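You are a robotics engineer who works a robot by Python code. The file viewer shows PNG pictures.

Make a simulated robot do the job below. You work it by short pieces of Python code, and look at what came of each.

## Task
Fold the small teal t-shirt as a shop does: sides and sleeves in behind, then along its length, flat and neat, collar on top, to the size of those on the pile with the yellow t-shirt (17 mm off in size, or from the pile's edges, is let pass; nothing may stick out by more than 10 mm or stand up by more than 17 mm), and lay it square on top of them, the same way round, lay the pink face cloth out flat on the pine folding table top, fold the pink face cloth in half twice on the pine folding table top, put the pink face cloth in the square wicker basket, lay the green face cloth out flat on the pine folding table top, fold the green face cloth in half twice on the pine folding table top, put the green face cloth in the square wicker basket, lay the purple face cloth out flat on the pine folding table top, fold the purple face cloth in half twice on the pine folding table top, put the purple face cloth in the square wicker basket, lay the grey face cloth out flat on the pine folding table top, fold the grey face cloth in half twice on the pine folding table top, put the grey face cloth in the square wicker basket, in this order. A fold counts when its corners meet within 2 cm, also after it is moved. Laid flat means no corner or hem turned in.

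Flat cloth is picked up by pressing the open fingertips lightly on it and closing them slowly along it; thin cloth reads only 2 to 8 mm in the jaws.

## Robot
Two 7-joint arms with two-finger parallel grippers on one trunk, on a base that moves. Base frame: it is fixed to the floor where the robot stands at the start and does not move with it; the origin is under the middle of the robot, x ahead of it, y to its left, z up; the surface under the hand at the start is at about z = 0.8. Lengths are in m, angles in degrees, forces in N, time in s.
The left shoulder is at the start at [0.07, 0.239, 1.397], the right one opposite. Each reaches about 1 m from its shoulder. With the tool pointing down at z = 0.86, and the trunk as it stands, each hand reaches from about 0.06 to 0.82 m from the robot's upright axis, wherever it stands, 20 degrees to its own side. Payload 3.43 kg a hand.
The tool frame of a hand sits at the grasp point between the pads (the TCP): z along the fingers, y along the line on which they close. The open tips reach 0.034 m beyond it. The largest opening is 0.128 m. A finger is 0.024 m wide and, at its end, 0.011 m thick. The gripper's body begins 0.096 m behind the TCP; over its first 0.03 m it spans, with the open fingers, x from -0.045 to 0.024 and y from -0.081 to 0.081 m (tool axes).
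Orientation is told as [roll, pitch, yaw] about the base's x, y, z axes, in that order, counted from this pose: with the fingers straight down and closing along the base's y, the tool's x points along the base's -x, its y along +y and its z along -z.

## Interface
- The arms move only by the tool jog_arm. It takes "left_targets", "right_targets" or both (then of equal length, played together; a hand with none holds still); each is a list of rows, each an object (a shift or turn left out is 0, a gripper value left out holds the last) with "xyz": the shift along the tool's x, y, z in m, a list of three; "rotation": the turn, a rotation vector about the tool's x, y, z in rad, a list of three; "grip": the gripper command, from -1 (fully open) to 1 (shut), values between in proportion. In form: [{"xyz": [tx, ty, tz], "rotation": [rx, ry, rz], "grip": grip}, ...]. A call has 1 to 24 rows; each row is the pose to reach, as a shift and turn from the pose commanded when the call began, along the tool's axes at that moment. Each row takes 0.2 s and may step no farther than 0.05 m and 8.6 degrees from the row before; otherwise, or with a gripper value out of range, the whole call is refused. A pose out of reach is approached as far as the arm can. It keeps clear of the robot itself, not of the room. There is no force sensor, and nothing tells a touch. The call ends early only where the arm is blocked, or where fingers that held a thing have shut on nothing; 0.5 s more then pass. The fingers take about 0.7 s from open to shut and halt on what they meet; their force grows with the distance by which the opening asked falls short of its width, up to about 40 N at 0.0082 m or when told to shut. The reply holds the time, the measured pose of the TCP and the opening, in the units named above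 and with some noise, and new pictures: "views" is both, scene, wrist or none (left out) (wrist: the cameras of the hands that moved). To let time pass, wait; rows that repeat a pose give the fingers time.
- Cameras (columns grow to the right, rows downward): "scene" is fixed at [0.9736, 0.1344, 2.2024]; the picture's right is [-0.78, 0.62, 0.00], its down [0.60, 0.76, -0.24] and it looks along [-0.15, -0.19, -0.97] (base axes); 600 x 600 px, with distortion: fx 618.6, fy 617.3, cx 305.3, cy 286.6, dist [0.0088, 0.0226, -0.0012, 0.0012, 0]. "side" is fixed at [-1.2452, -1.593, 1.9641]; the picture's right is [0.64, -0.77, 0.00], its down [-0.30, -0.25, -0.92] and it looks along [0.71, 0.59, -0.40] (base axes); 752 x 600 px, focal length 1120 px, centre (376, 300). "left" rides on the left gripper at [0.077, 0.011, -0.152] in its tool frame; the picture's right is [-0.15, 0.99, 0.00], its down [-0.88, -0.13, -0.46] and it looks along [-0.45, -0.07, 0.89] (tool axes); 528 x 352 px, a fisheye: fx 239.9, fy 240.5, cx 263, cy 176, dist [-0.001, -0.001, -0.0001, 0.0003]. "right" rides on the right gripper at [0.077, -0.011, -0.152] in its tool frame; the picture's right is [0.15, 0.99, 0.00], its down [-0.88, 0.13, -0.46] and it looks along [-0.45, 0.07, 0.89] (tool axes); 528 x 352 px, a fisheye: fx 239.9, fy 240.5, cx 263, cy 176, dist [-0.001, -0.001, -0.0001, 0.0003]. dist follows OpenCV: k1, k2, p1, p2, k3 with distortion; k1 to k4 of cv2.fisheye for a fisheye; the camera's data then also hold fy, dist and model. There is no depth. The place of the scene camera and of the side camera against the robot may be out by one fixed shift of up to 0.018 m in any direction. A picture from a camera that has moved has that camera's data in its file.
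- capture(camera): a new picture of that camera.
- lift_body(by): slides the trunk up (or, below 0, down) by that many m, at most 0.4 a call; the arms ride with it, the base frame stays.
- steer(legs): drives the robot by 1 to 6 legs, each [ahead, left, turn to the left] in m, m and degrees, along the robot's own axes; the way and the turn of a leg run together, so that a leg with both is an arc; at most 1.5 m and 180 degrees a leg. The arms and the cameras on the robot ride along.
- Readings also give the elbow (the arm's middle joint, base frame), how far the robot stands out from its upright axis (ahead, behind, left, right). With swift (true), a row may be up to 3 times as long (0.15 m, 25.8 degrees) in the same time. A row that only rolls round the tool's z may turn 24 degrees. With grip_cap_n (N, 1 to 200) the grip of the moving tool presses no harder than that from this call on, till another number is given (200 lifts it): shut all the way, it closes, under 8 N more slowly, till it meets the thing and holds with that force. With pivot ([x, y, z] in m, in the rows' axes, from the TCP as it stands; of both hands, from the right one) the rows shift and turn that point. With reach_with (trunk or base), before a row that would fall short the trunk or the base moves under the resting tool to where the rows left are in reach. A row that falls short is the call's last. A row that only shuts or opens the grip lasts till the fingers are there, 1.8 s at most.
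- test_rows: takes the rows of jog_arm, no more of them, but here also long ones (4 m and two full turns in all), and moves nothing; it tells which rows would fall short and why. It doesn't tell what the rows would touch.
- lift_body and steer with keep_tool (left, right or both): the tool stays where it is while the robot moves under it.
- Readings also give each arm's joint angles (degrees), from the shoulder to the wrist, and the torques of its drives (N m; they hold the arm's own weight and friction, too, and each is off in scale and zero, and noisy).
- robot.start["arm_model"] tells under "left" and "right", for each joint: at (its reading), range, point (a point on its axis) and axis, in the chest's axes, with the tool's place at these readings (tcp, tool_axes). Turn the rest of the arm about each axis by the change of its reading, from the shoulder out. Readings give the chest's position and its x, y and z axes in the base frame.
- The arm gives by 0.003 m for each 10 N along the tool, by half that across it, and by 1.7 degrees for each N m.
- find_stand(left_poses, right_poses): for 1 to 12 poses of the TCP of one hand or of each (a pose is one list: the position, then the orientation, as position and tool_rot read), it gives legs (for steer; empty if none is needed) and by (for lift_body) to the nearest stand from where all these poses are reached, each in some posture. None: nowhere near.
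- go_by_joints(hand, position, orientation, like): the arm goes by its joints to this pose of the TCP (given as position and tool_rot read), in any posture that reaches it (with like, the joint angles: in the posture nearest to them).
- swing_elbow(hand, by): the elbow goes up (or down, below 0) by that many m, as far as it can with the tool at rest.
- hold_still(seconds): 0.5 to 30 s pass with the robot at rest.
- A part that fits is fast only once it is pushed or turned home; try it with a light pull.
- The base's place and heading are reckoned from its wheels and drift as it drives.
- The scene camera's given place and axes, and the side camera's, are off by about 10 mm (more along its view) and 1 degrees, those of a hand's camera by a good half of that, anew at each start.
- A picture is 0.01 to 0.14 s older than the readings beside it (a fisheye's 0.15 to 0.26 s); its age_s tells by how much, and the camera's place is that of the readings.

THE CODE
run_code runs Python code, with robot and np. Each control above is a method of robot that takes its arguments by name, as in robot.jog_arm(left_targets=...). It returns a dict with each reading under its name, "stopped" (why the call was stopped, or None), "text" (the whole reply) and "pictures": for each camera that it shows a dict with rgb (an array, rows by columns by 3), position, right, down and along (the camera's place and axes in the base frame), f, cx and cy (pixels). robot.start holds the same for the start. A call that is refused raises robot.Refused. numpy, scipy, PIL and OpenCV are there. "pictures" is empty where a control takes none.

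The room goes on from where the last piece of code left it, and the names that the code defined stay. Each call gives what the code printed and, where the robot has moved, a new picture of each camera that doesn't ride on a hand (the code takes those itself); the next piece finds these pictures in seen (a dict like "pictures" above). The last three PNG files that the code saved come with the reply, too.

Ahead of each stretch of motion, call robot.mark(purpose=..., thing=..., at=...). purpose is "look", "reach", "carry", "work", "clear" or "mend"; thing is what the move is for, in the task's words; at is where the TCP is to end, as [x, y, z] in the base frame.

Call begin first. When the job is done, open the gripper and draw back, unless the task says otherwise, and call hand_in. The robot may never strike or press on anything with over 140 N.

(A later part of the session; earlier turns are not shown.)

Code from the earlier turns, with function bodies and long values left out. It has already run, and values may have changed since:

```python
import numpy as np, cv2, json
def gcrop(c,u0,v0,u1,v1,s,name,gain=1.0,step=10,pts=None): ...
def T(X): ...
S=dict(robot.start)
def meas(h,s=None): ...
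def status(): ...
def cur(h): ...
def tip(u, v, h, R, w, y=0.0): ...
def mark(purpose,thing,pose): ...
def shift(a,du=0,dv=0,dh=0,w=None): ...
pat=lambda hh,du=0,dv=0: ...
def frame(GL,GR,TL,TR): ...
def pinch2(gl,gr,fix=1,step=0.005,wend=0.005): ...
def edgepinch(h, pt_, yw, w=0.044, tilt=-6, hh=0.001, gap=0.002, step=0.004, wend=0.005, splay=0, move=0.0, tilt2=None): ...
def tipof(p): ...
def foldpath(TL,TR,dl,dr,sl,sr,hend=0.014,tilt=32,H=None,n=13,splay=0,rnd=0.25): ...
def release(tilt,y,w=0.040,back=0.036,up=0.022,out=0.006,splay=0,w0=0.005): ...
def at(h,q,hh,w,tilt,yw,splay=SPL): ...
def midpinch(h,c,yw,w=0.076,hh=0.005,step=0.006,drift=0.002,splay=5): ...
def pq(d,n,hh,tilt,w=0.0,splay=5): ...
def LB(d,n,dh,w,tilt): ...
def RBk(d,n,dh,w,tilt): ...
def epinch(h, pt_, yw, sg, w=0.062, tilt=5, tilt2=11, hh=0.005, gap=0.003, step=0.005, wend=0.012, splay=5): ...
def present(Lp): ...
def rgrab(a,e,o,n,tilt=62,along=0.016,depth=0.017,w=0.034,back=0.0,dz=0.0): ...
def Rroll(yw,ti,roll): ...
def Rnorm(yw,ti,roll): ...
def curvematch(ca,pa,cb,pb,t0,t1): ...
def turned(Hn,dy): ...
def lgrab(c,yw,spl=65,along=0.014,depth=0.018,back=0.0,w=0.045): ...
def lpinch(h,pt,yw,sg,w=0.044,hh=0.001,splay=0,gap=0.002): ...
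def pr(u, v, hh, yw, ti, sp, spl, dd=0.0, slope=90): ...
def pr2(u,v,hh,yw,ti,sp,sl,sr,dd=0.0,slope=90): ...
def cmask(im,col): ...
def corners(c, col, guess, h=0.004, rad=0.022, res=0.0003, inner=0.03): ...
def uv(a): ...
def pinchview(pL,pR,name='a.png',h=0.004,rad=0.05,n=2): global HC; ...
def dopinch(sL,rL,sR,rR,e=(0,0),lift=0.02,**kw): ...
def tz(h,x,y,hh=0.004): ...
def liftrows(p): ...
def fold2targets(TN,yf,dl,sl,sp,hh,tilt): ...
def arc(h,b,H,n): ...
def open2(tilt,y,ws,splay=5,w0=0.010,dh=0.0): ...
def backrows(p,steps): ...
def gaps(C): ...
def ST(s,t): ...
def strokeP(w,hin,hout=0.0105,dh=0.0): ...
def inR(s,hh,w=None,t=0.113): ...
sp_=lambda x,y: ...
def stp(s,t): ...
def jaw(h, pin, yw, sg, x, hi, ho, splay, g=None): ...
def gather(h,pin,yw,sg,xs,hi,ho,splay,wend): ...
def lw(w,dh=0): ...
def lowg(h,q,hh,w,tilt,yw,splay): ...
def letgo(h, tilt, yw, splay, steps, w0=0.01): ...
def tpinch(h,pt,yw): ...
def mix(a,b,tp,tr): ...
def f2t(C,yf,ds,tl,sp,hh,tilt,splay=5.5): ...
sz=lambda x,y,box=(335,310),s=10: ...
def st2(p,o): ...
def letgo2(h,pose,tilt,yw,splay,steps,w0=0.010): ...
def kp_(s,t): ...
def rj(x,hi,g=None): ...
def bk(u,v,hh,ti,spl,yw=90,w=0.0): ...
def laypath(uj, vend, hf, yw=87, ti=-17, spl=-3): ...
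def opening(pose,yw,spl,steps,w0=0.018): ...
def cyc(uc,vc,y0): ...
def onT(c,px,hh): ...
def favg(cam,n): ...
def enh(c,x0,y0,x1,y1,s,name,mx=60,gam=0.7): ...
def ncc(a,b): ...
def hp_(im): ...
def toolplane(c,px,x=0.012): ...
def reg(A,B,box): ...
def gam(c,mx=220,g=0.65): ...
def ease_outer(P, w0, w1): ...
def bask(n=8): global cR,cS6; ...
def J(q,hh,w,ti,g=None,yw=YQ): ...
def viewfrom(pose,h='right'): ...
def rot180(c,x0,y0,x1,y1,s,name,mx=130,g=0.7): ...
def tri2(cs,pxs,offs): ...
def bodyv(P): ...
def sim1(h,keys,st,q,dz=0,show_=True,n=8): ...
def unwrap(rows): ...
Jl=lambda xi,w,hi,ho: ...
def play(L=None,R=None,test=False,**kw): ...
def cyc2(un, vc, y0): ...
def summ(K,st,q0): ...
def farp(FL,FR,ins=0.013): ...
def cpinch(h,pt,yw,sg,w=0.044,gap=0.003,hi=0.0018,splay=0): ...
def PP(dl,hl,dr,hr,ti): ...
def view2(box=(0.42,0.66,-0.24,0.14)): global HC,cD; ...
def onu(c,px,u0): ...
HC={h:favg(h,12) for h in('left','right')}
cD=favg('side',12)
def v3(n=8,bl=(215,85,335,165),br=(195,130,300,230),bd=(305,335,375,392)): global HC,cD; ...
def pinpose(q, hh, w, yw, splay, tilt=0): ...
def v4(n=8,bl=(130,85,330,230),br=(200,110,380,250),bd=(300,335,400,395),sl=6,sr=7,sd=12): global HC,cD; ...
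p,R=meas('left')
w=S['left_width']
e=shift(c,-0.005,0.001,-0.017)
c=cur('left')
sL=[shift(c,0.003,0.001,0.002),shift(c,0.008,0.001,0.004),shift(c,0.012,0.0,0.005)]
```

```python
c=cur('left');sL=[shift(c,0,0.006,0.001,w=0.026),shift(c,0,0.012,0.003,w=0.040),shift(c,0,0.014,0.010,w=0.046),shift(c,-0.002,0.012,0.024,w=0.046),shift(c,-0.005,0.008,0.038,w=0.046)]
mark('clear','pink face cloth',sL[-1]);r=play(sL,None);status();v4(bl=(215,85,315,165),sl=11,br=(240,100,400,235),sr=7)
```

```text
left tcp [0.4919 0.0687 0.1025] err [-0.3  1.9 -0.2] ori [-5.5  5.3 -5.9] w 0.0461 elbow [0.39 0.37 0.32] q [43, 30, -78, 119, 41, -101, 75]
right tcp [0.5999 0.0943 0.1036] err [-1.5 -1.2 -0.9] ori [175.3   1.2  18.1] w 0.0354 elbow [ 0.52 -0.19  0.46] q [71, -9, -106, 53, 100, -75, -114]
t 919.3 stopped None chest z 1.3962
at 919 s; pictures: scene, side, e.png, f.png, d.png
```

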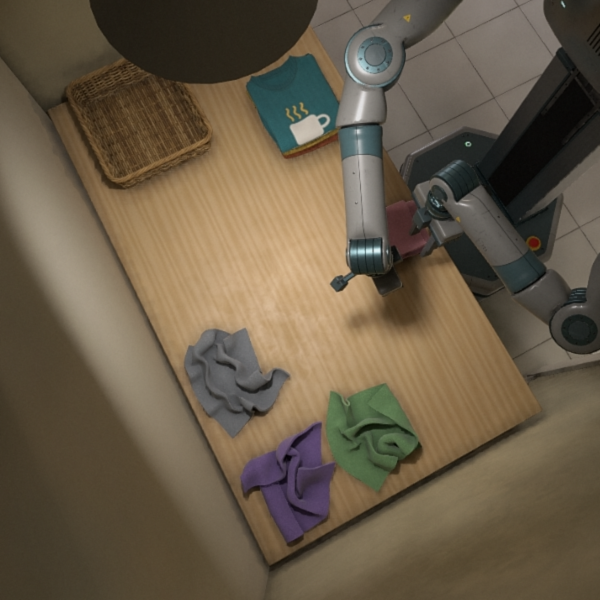

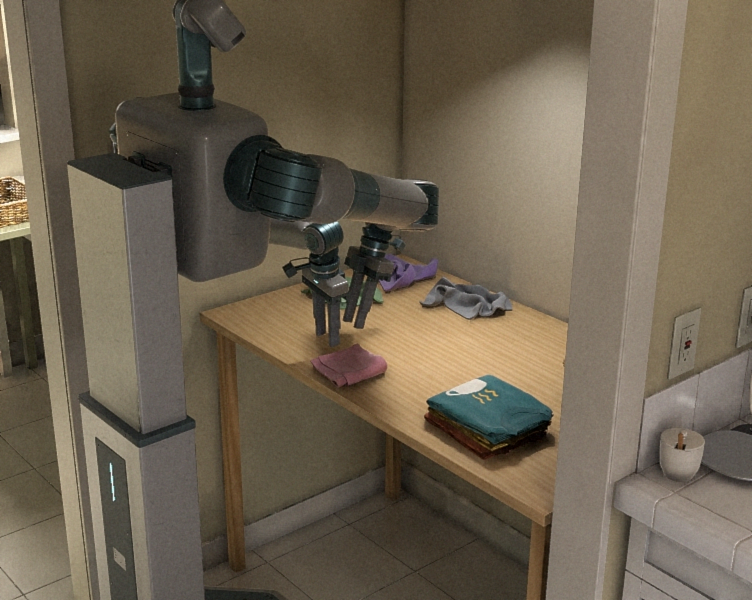

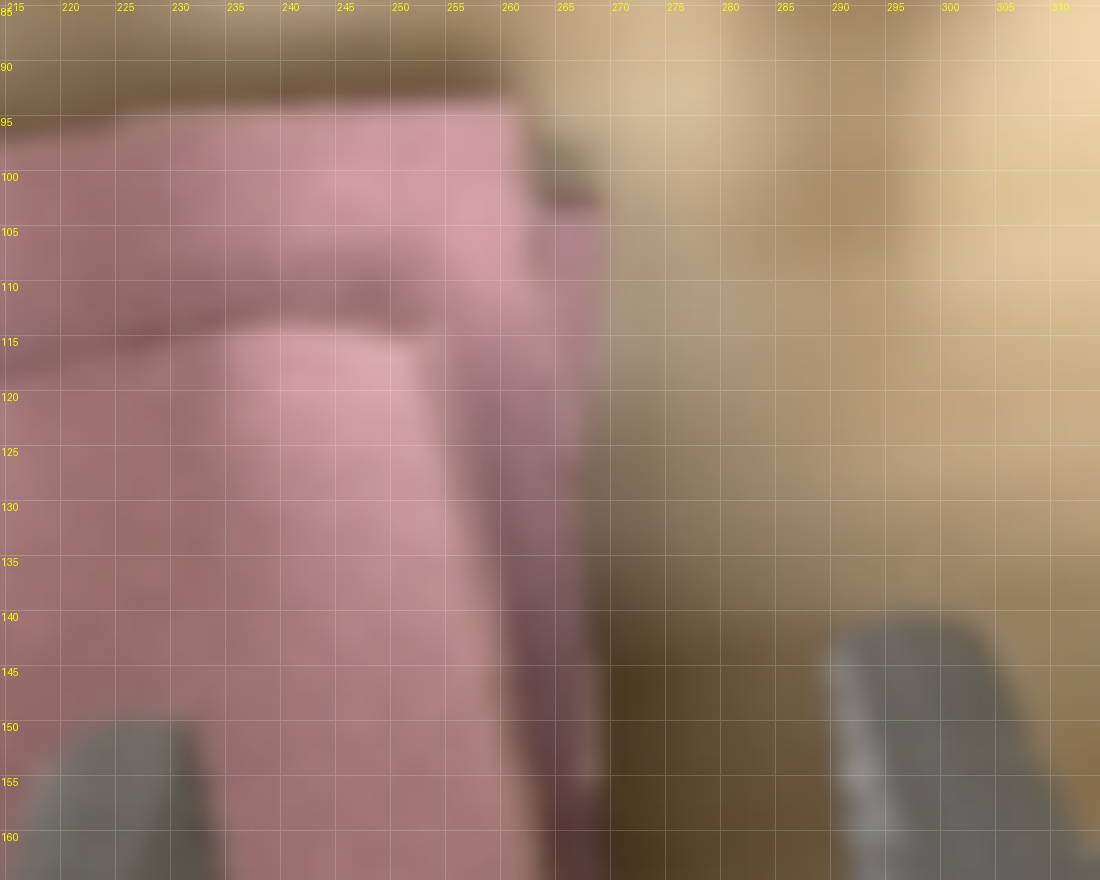

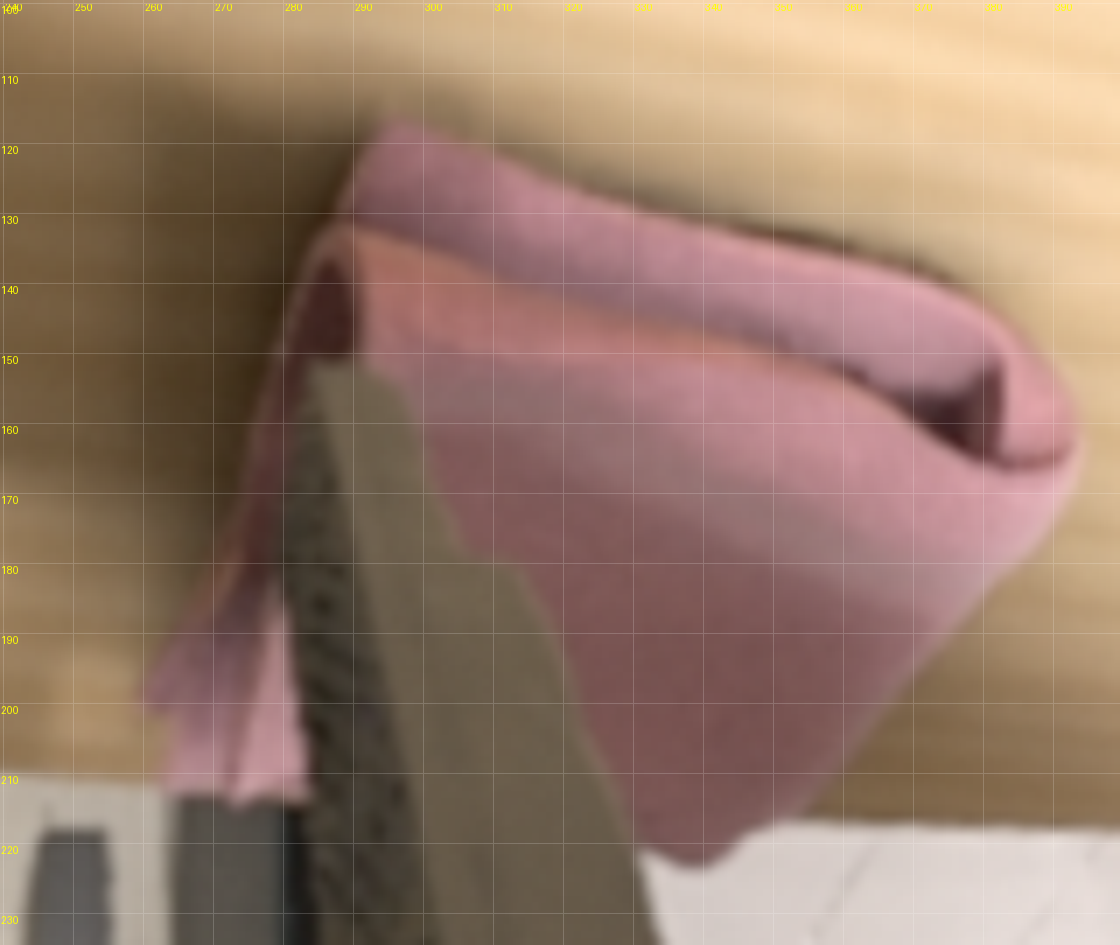

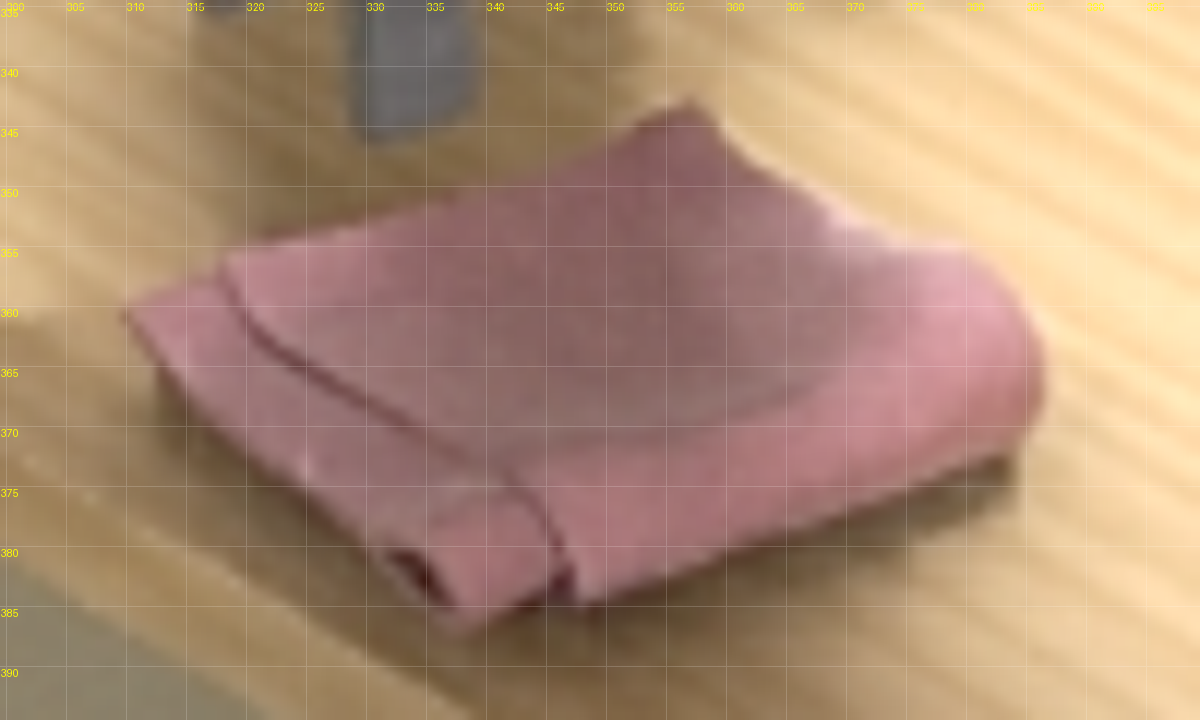

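```python
Z=[(0,0)]*3
C={}
for k,a,b,d in(('k3',(261.8,93.8),(263,212.8),(309.8,360.3)),('k4',(254,115.8),(272,214.5),(318,356))):
    C[k],res=tri2([HC['left'],HC['right'],cD],[a,b,d],Z);print(k,C[k],res,tri2([HC['left'],HC['right']],[a,b],Z),tri2([HC['left'],cD],[a,d],Z))
C['k2'],res=tri2([HC['left'],HC['right']],[(270,103.7),(259.5,200.5)],Z);print(C['k2'],res)
C['k1']=C['k2']+[-0.003,-0.0084,-0.009];gaps(C)
```

```text
k3 [0.4551 0.0837 0.0223] [0.0018, 0.0017, 0.0003] (array([0.4553, 0.0837, 0.0228]), [0.0017, 0.0017]) (array([0.4559, 0.0853, 0.0211]), [0.0003, 0.0003])
k4 [0.4699 0.0719 0.034 ] [0.0014, 0.0012, 0.001] (array([0.4702, 0.0721, 0.0352]), [0.0011, 0.0011]) (array([0.4711, 0.0732, 0.0321]), [0.0, 0.0])
[0.4694 0.0896 0.0134] [0.0017, 0.0017]
k3 k4 xy 18.9 3d 22.3 | k3 k2 xy 15.5 3d 17.8 | k3 k1 xy 11.6 3d 21.3 | k4 k2 xy 17.7 3d 27.2 | k4 k1 xy 9.9 3d 31.2 | k2 k1 xy 8.9 3d 12.7 |
at 919 s; pictures: none, as the robot has not moved
```

```python
gcrop(gam(HC['left'],190,0.7),225,85,305,225,9,'e.png',1.0,5)
gcrop(gam(HC['right'],190,0.7),250,105,310,225,10,'f.png',1.0,5)
cL=HC['left']
for nm,px,hh in(('L4',(256,127),0.032),('L4',(259,140),0.030),('L4',(261,152),0.029),('L4',(263,165),0.029),('L3',(265,115),0.021),('L3',(267.5,135),0.02),('L3',(269,152),0.02)): print(nm,onT(cL,px,hh).round(4))
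```

```text
L4 [0.4823 0.0723 0.032 ]
L4 [0.4967 0.0718 0.03  ]
L4 [0.5103 0.0705 0.029 ]
L4 [0.5253 0.069  0.029 ]
L3 [0.4768 0.0835 0.021 ]
L3 [0.4983 0.0811 0.02  ]
L3 [0.5173 0.0784 0.02  ]
at 919 s; pictures: e.png, f.png
```

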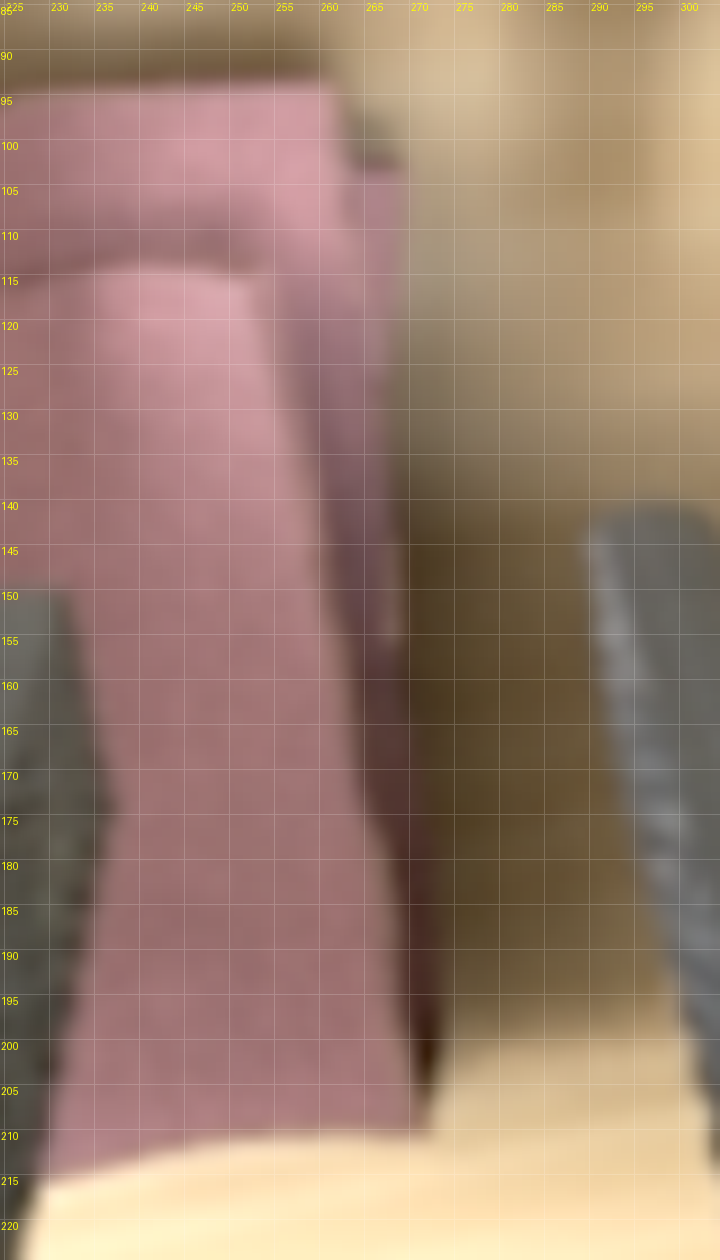

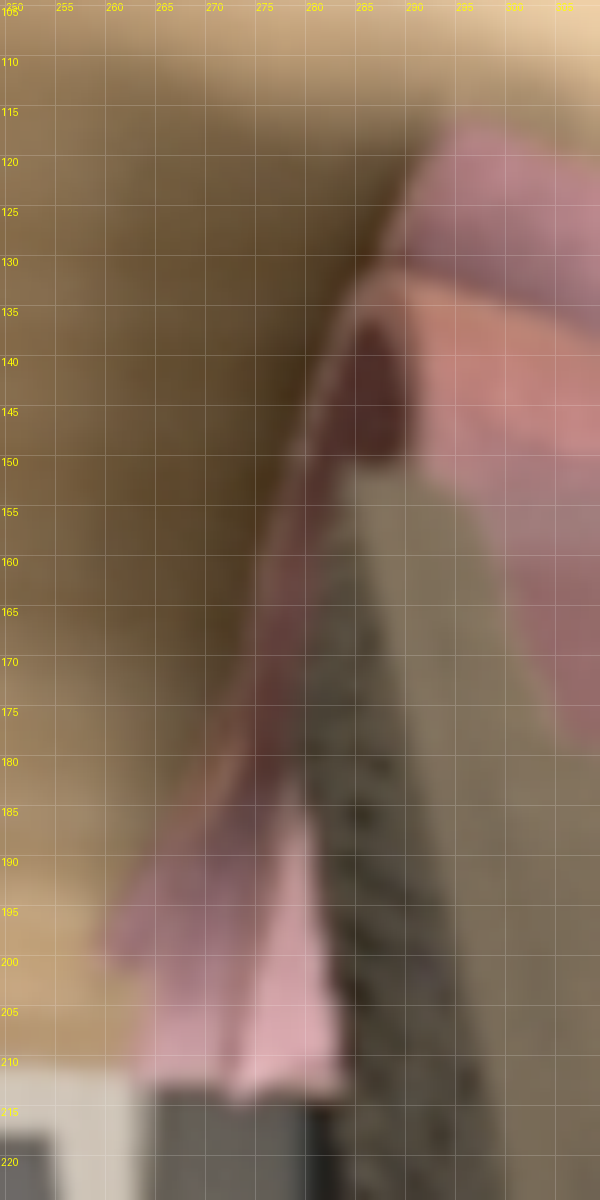

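```python
J=lambda v,hi_,x,g=None: jaw('left',np.array([0.485,v]),88,1,x,hi_,hi_+x*np.sin(np.radians(6)),4,g)
s0=J(0.0505,0.0245,0.024)
aL=[shift(s0,0.002,0.002,0.034),shift(s0,dh=0.022),shift(s0,dh=0.012),shift(s0,dh=0.004),s0]
mark('mend','pink face cloth',s0);r=play(aL,None,grip_cap_n=30);status();v4(bl=(225,100,305,190),sl=12,br=(250,150,320,235),sr=12,bd=(303,338,363,390),sd=18)
```

```text
left tcp [0.4827 0.0608 0.0595] err [-0.2  1.9  0. ] ori [-2.4  5.6 -4. ] w 0.0241 elbow [0.38 0.36 0.3 ] q [40, 28, -80, 114, 39, -98, 77]
right tcp [0.6008 0.0945 0.1044] err [-0.6 -1.  -0.1] ori [175.3   1.2  18.1] w 0.0354 elbow [ 0.52 -0.19  0.46] q [71, -9, -106, 53, 100, -76, -114]
t 920.6 stopped None chest z 1.3961
at 921 s; pictures: scene, side, e.png, f.png, d.png
```

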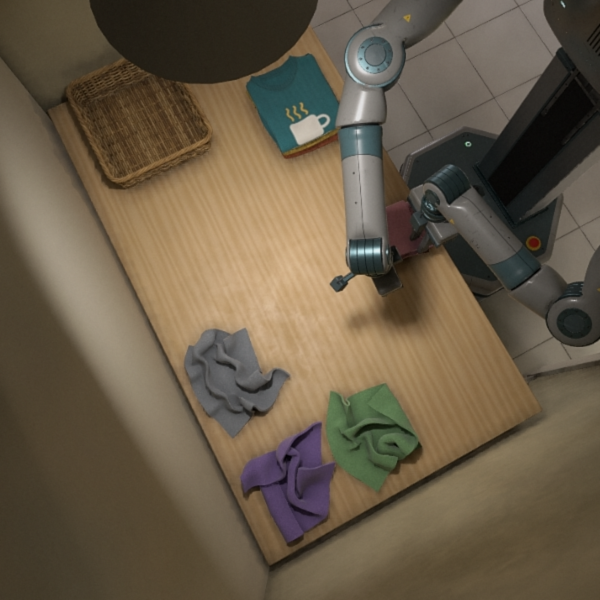

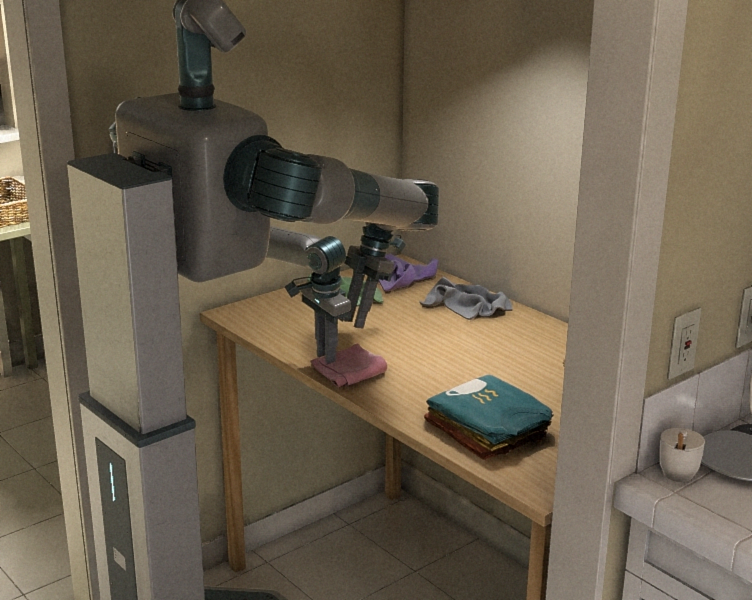

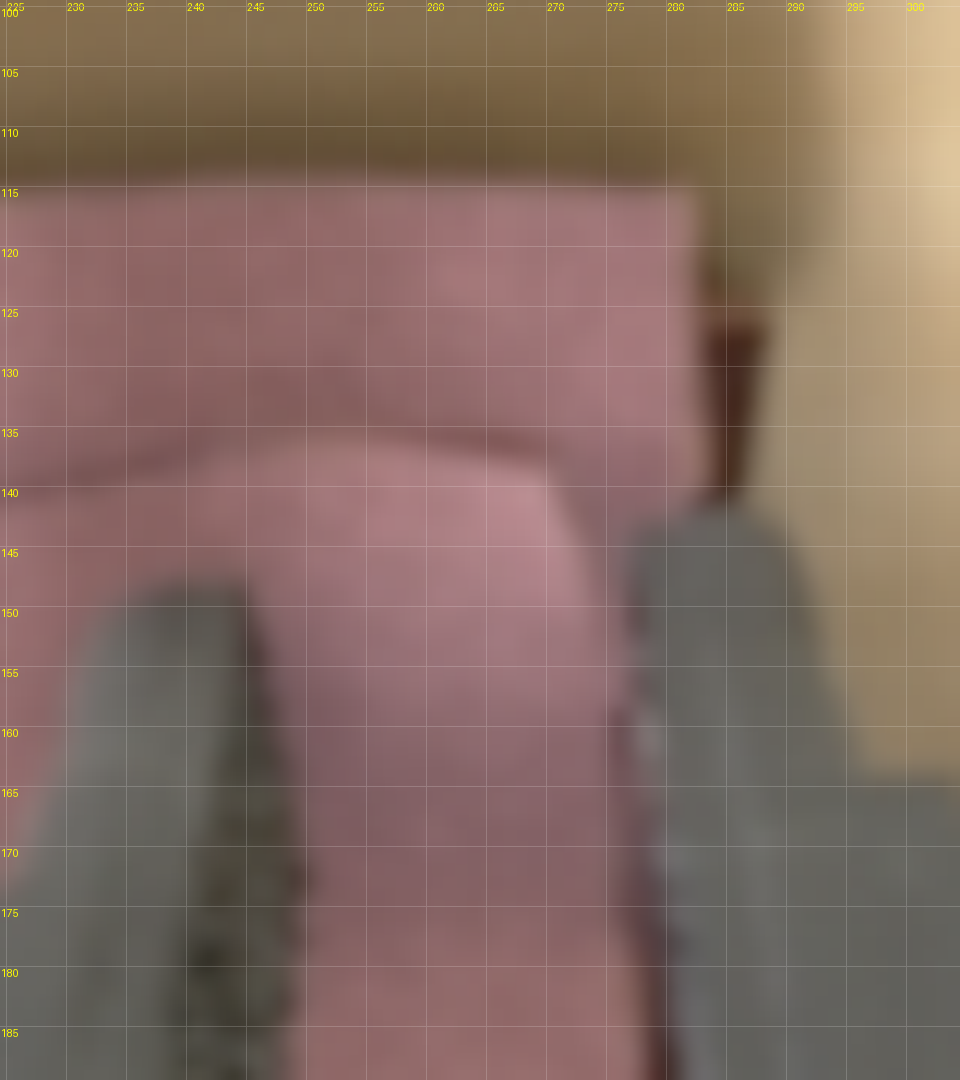

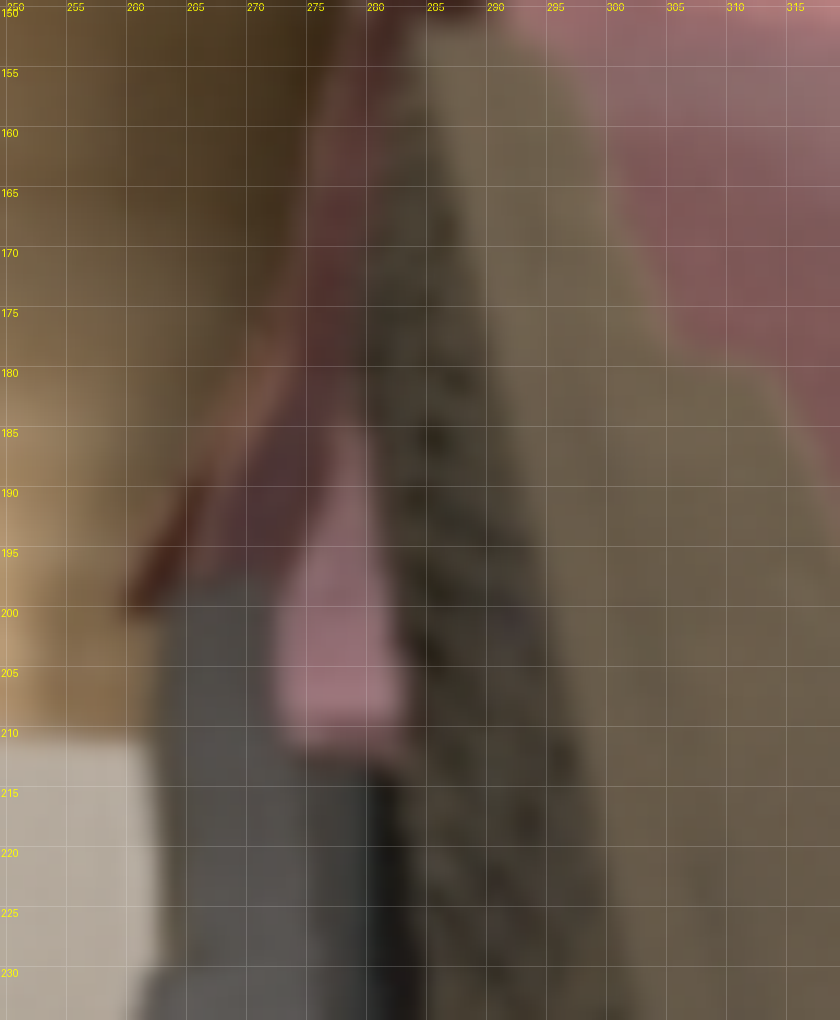

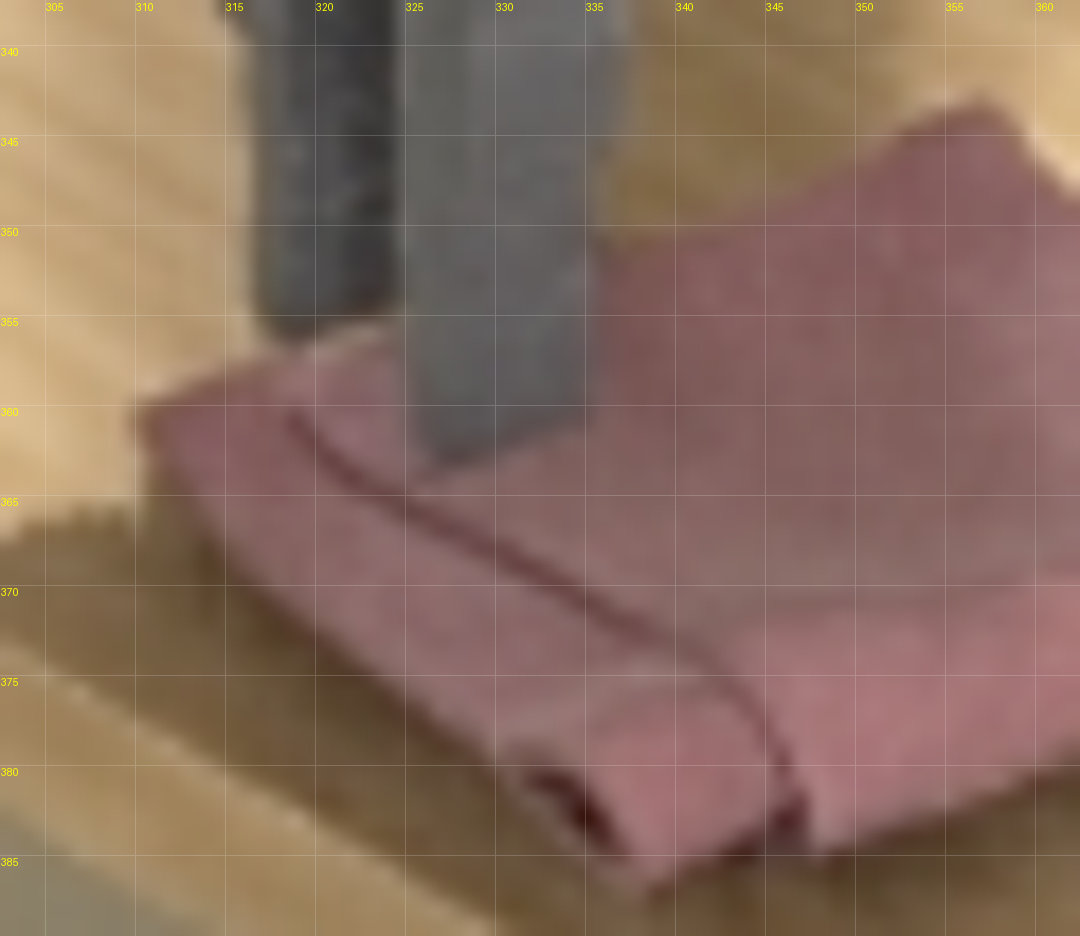

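```python
s1=J(0.0512,0.0190,0.024)
mark('mend','pink face cloth',s1);r=play([J(0.0515,0.0225,0.024),s1],None);status();v4(bl=(225,100,305,190),sl=12,br=(250,150,320,235),sr=12,bd=(303,338,363,390),sd=18)
```

```text
left tcp [0.4826 0.0614 0.0548] err [-0.3  1.8  0.8] ori [-2.4  5.6 -4.1] w 0.0241 elbow [0.38 0.36 0.3 ] q [40, 28, -80, 113, 39, -97, 76]
right tcp [0.6006 0.0945 0.1044] err [-0.8 -1.  -0.1] ori [175.3   1.2  18.1] w 0.0354 elbow [ 0.52 -0.19  0.46] q [71, -9, -106, 53, 100, -76, -114]
t 921.4 stopped None chest z 1.3961
at 921 s; pictures: scene, side, e.png, f.png, d.png
```

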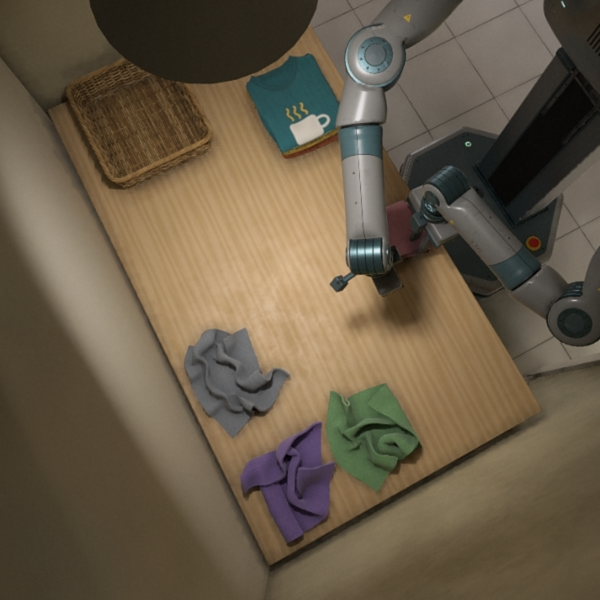

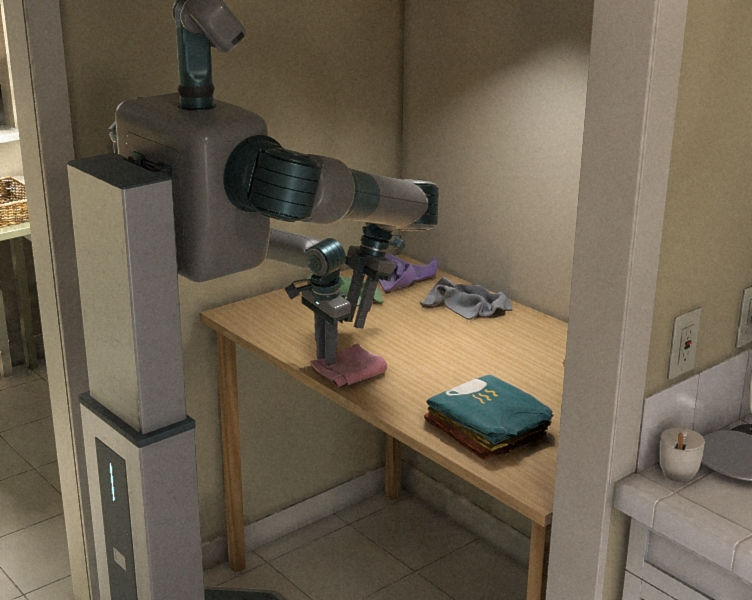

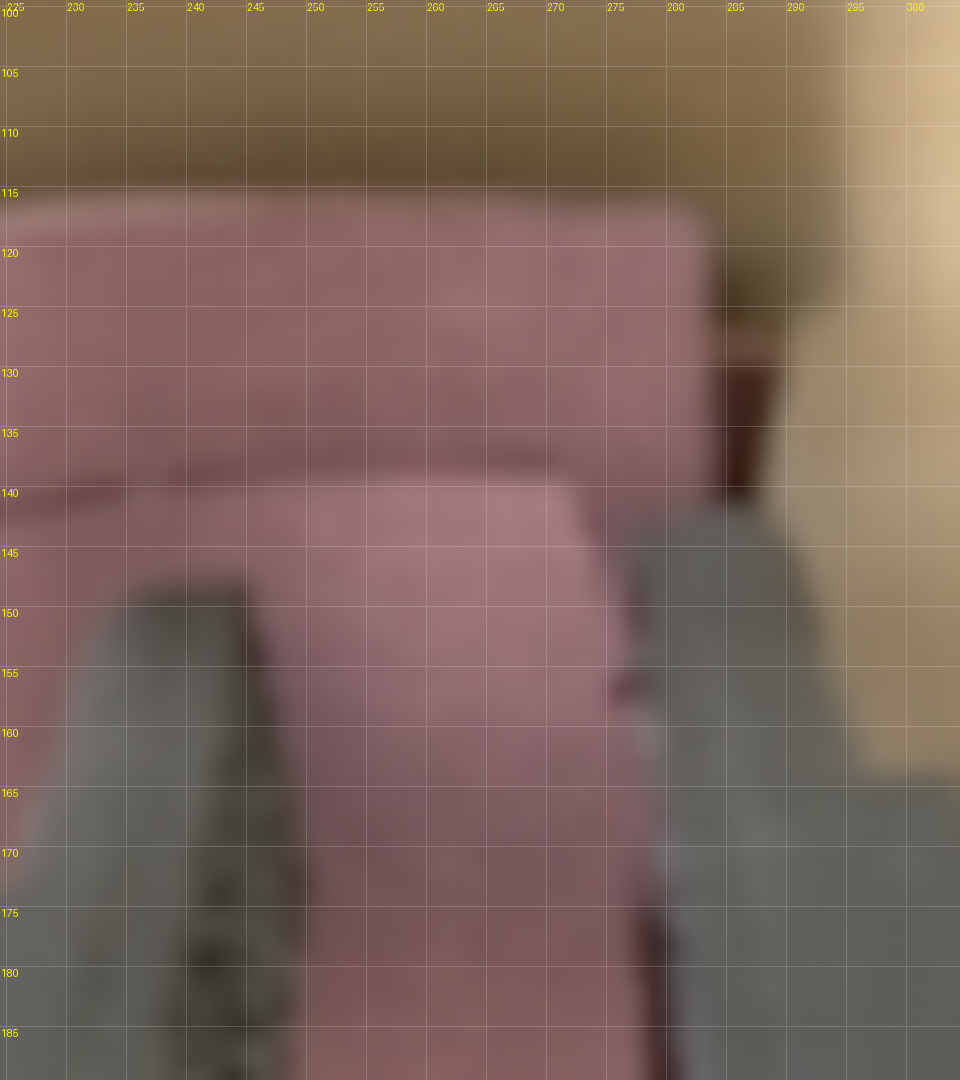

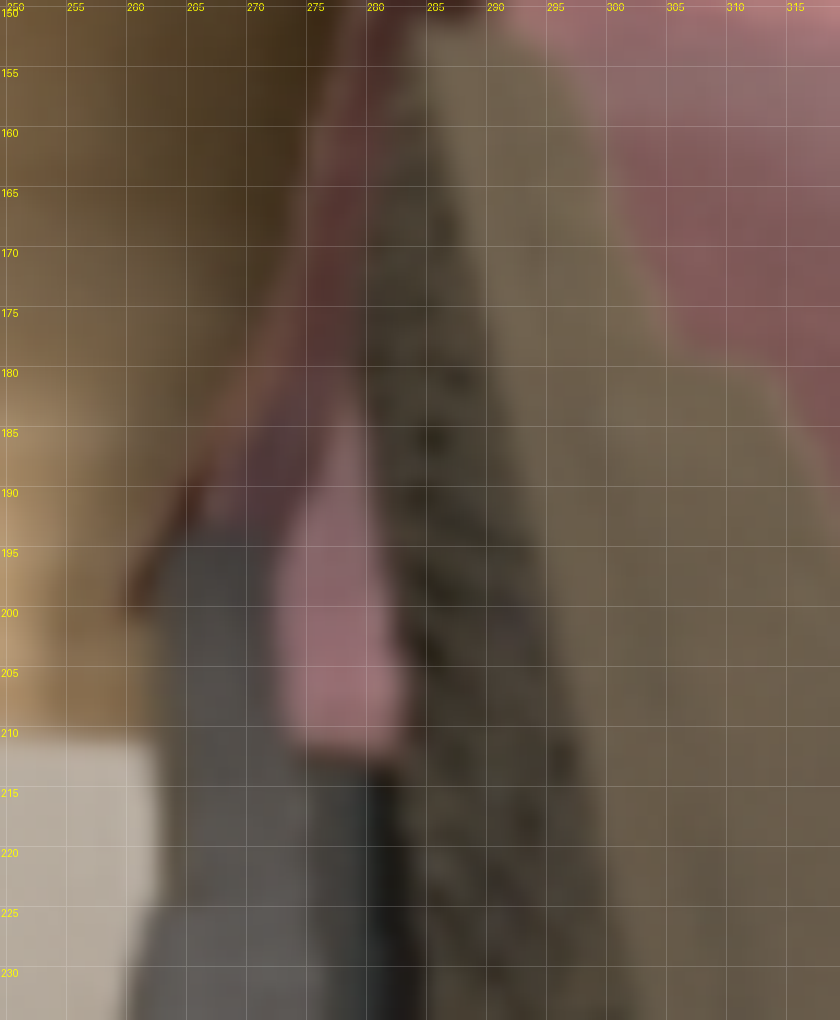

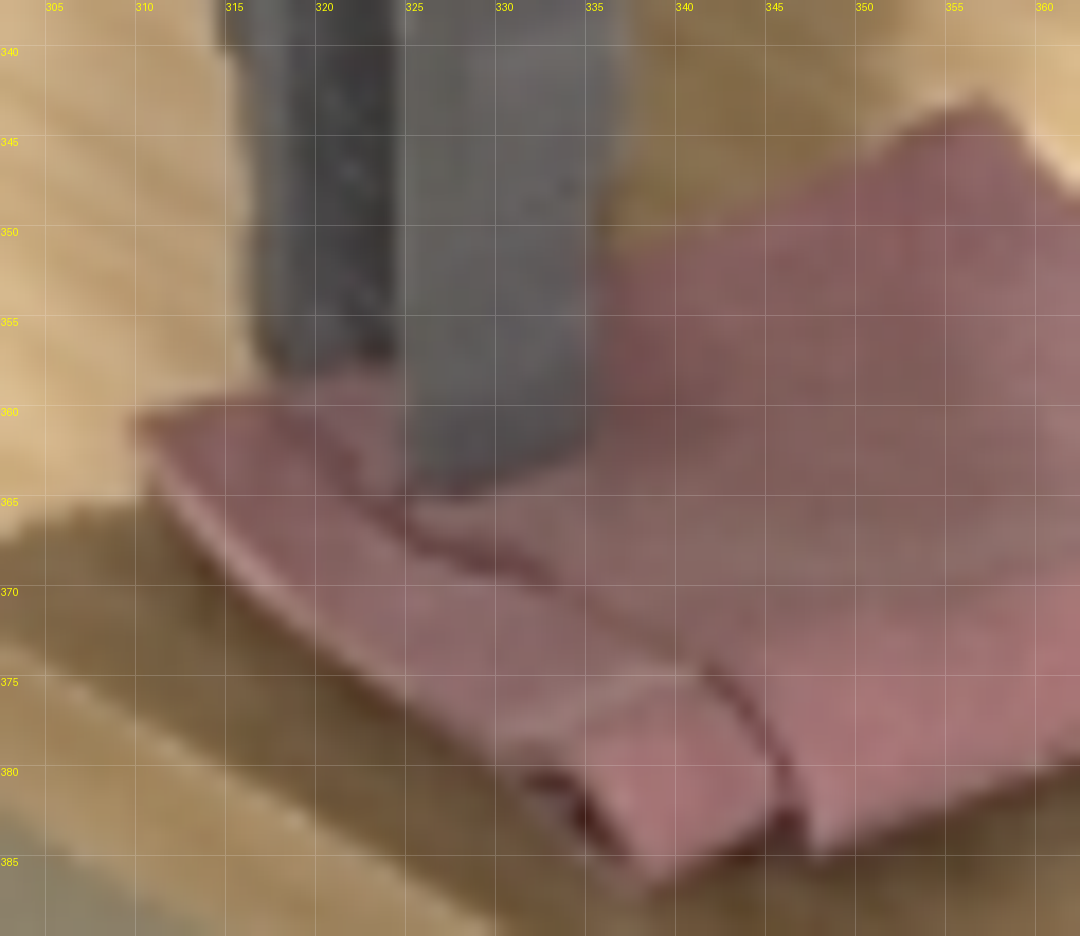

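```python
JJ=lambda v,hi_,x,ho,g=None: jaw('left',np.array([0.485,v]),88,1,x,hi_,ho,4,g)
seq=[JJ(0.0515,0.0178,0.020,0.0207),JJ(0.052,0.0172,0.0155,0.0196),JJ(0.052,0.0172,0.012,0.0191)]
Rr=seq[-1][1];f=lambda x,dh=0,du=0:(tip(0.485+du,0.052,0.0172+dh,Rr,x,y=-x/2)[0],Rr,0.0)
seq+=[f(0.008),f(0.005),f(0.005),f(0.005,0.003),f(0.005,0.008)]
mark('mend','pink face cloth',seq[-1]);r=play(seq,None,grip_cap_n=16);status();v4(bl=(225,100,305,215),sl=10,br=(250,110,330,235),sr=9,bd=(303,338,363,390),sd=18)
```

```text
left tcp [0.4825 0.0511 0.0588] err [-0.   1.9 -0.3] ori [-2.6  8.8 -4.4] w 0.0 elbow [0.38 0.34 0.3 ] q [41, 25, -81, 112, 38, -101, 78]
right tcp [0.6006 0.0945 0.1044] err [-0.8 -1.  -0.1] ori [175.3   1.2  18.1] w 0.0354 elbow [ 0.52 -0.19  0.46] q [71, -9, -106, 53, 100, -76, -114]
t 923.4 stopped None chest z 1.396
at 923 s; pictures: scene, side, e.png, f.png, d.png
```

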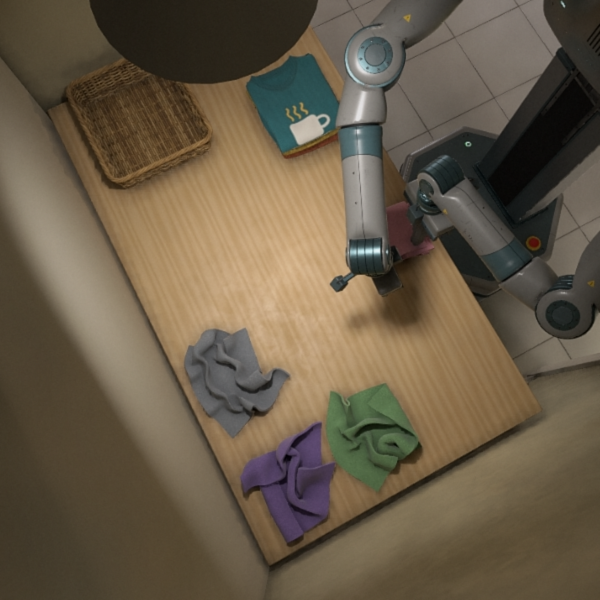

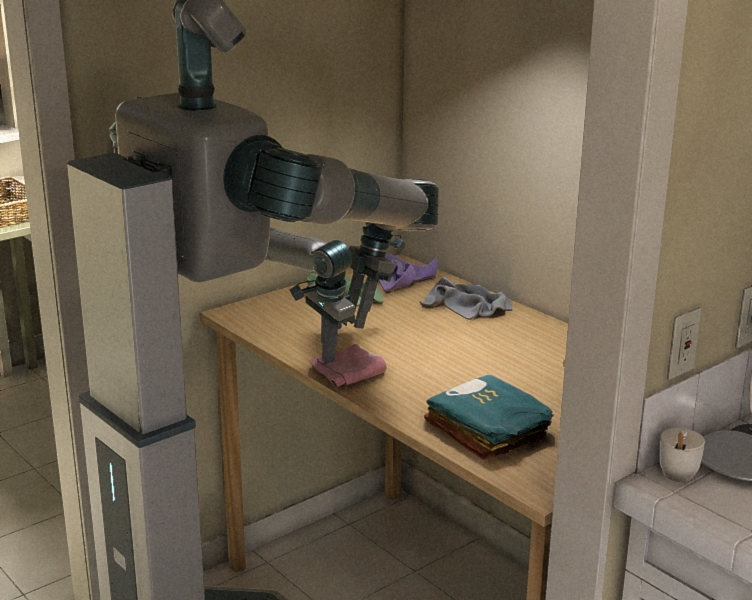

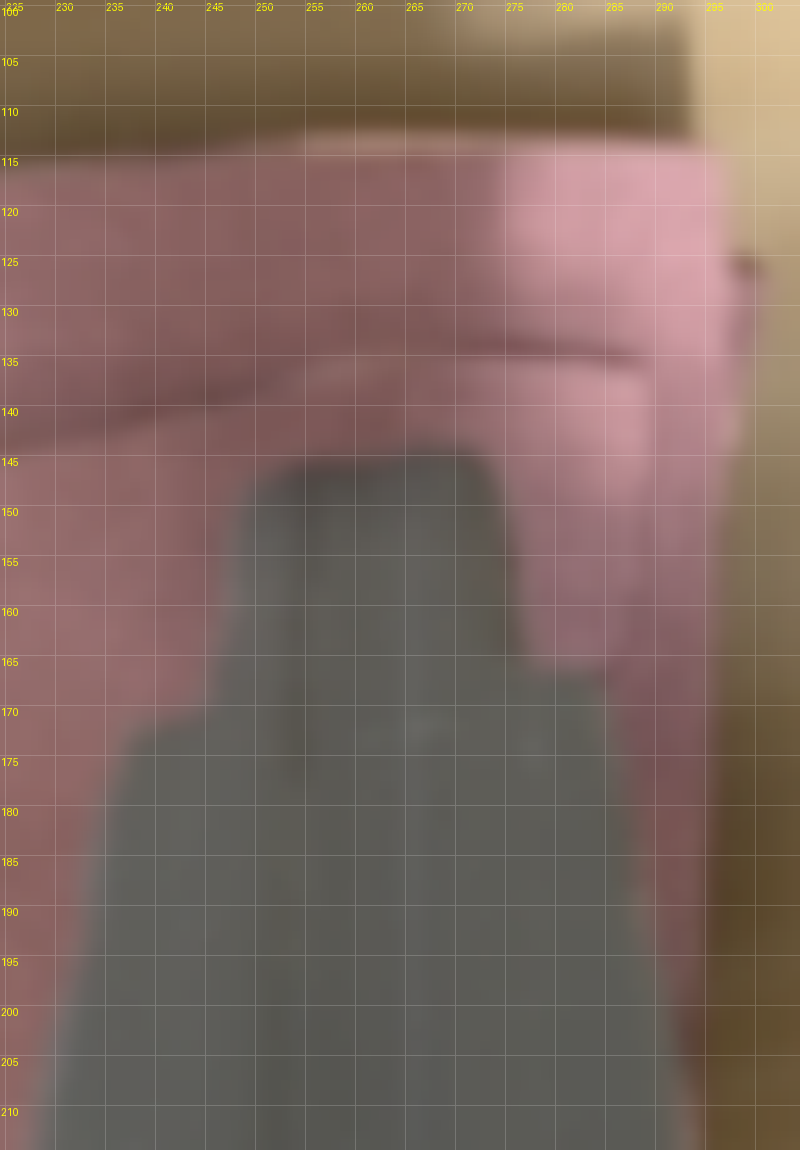

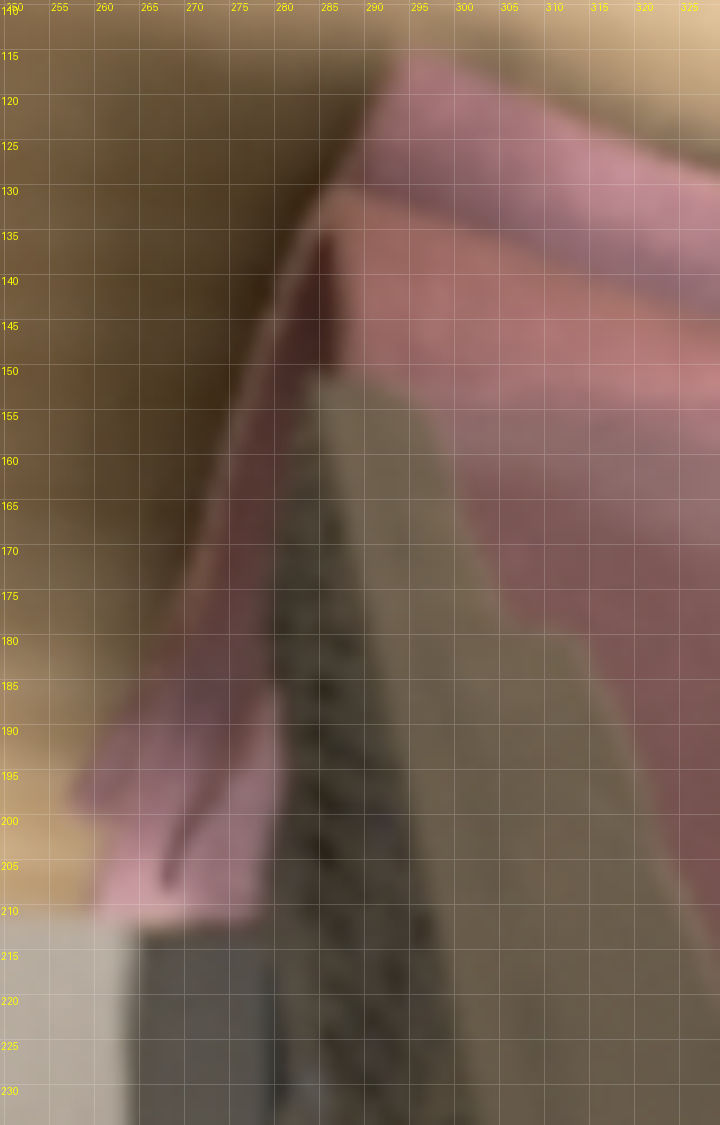

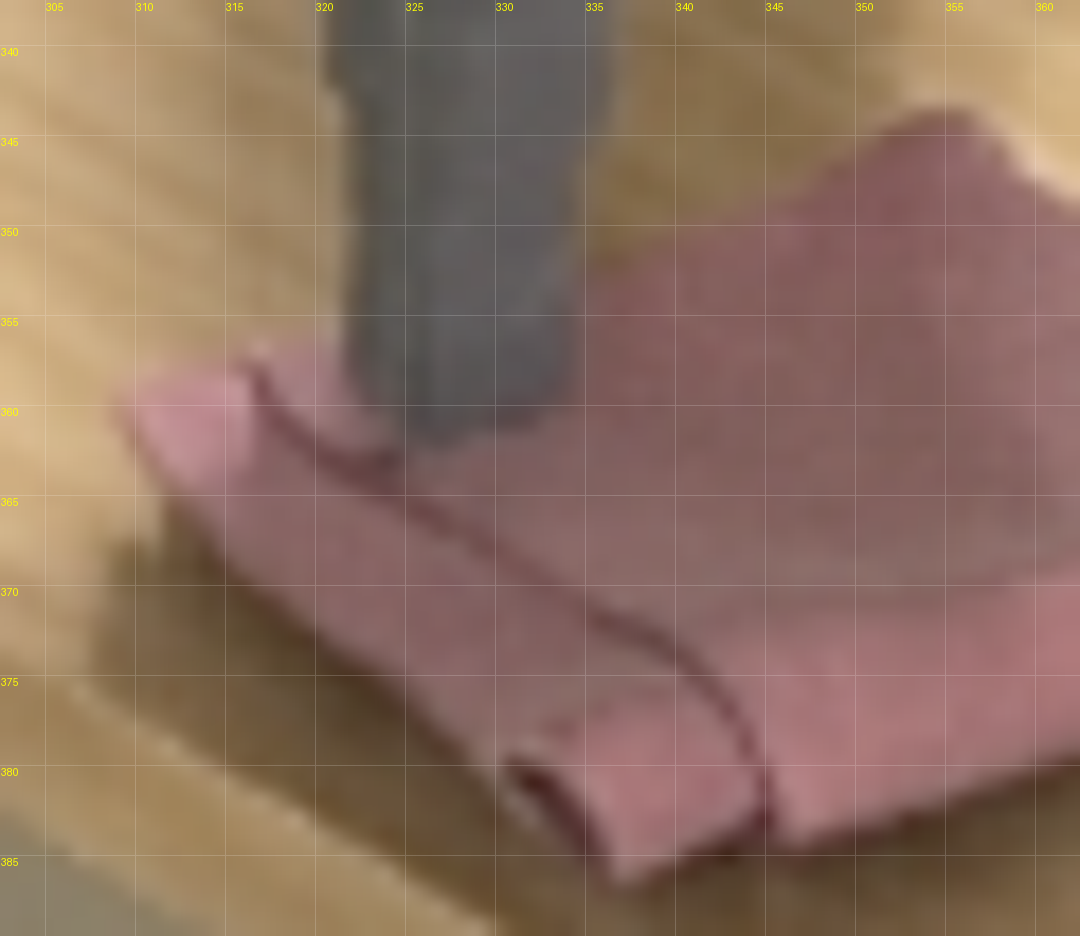

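```python
C={}
for k,a,b,d in(('k3',(296.6,114.3),(259.3,211.5),(309,360)),('k4',(288.8,136.5),(267.3,208.5),(316.2,357.6))):
    C[k],res=tri2([HC['left'],HC['right'],cD],[a,b,d],Z);print(k,C[k],res,tri2([HC['left'],HC['right']],[a,b],Z),tri2([HC['left'],cD],[a,d],Z))
C['k2'],res=tri2([HC['left'],HC['right']],[(301.7,126),(257,199.5)],Z);print(C['k2'],res)
C['k1']=C['k2']+[-0.003,-0.0084,-0.009];gaps(C)
```

```text
k3 [0.4559 0.0881 0.0215] [0.0014, 0.0011, 0.0006] (array([0.4561, 0.0882, 0.0222]), [0.0012, 0.0012]) (array([0.457 , 0.0899, 0.0198]), [0.0002, 0.0002])
k4 [0.4705 0.0784 0.0268] [0.0012, 0.0012, 0.0008] (array([0.4711, 0.0783, 0.0274]), [0.001, 0.001]) (array([0.4714, 0.08  , 0.0255]), [0.0005, 0.0005])
[0.4703 0.093  0.0135] [0.0017, 0.0017]
k3 k4 xy 17.5 3d 18.3 | k3 k2 xy 15.2 3d 17.2 | k3 k1 xy 11.9 3d 20.8 | k4 k2 xy 14.6 3d 19.8 | k4 k1 xy 7.0 3d 23.4 | k2 k1 xy 8.9 3d 12.7 |
at 923 s; pictures: none, as the robot has not moved
```

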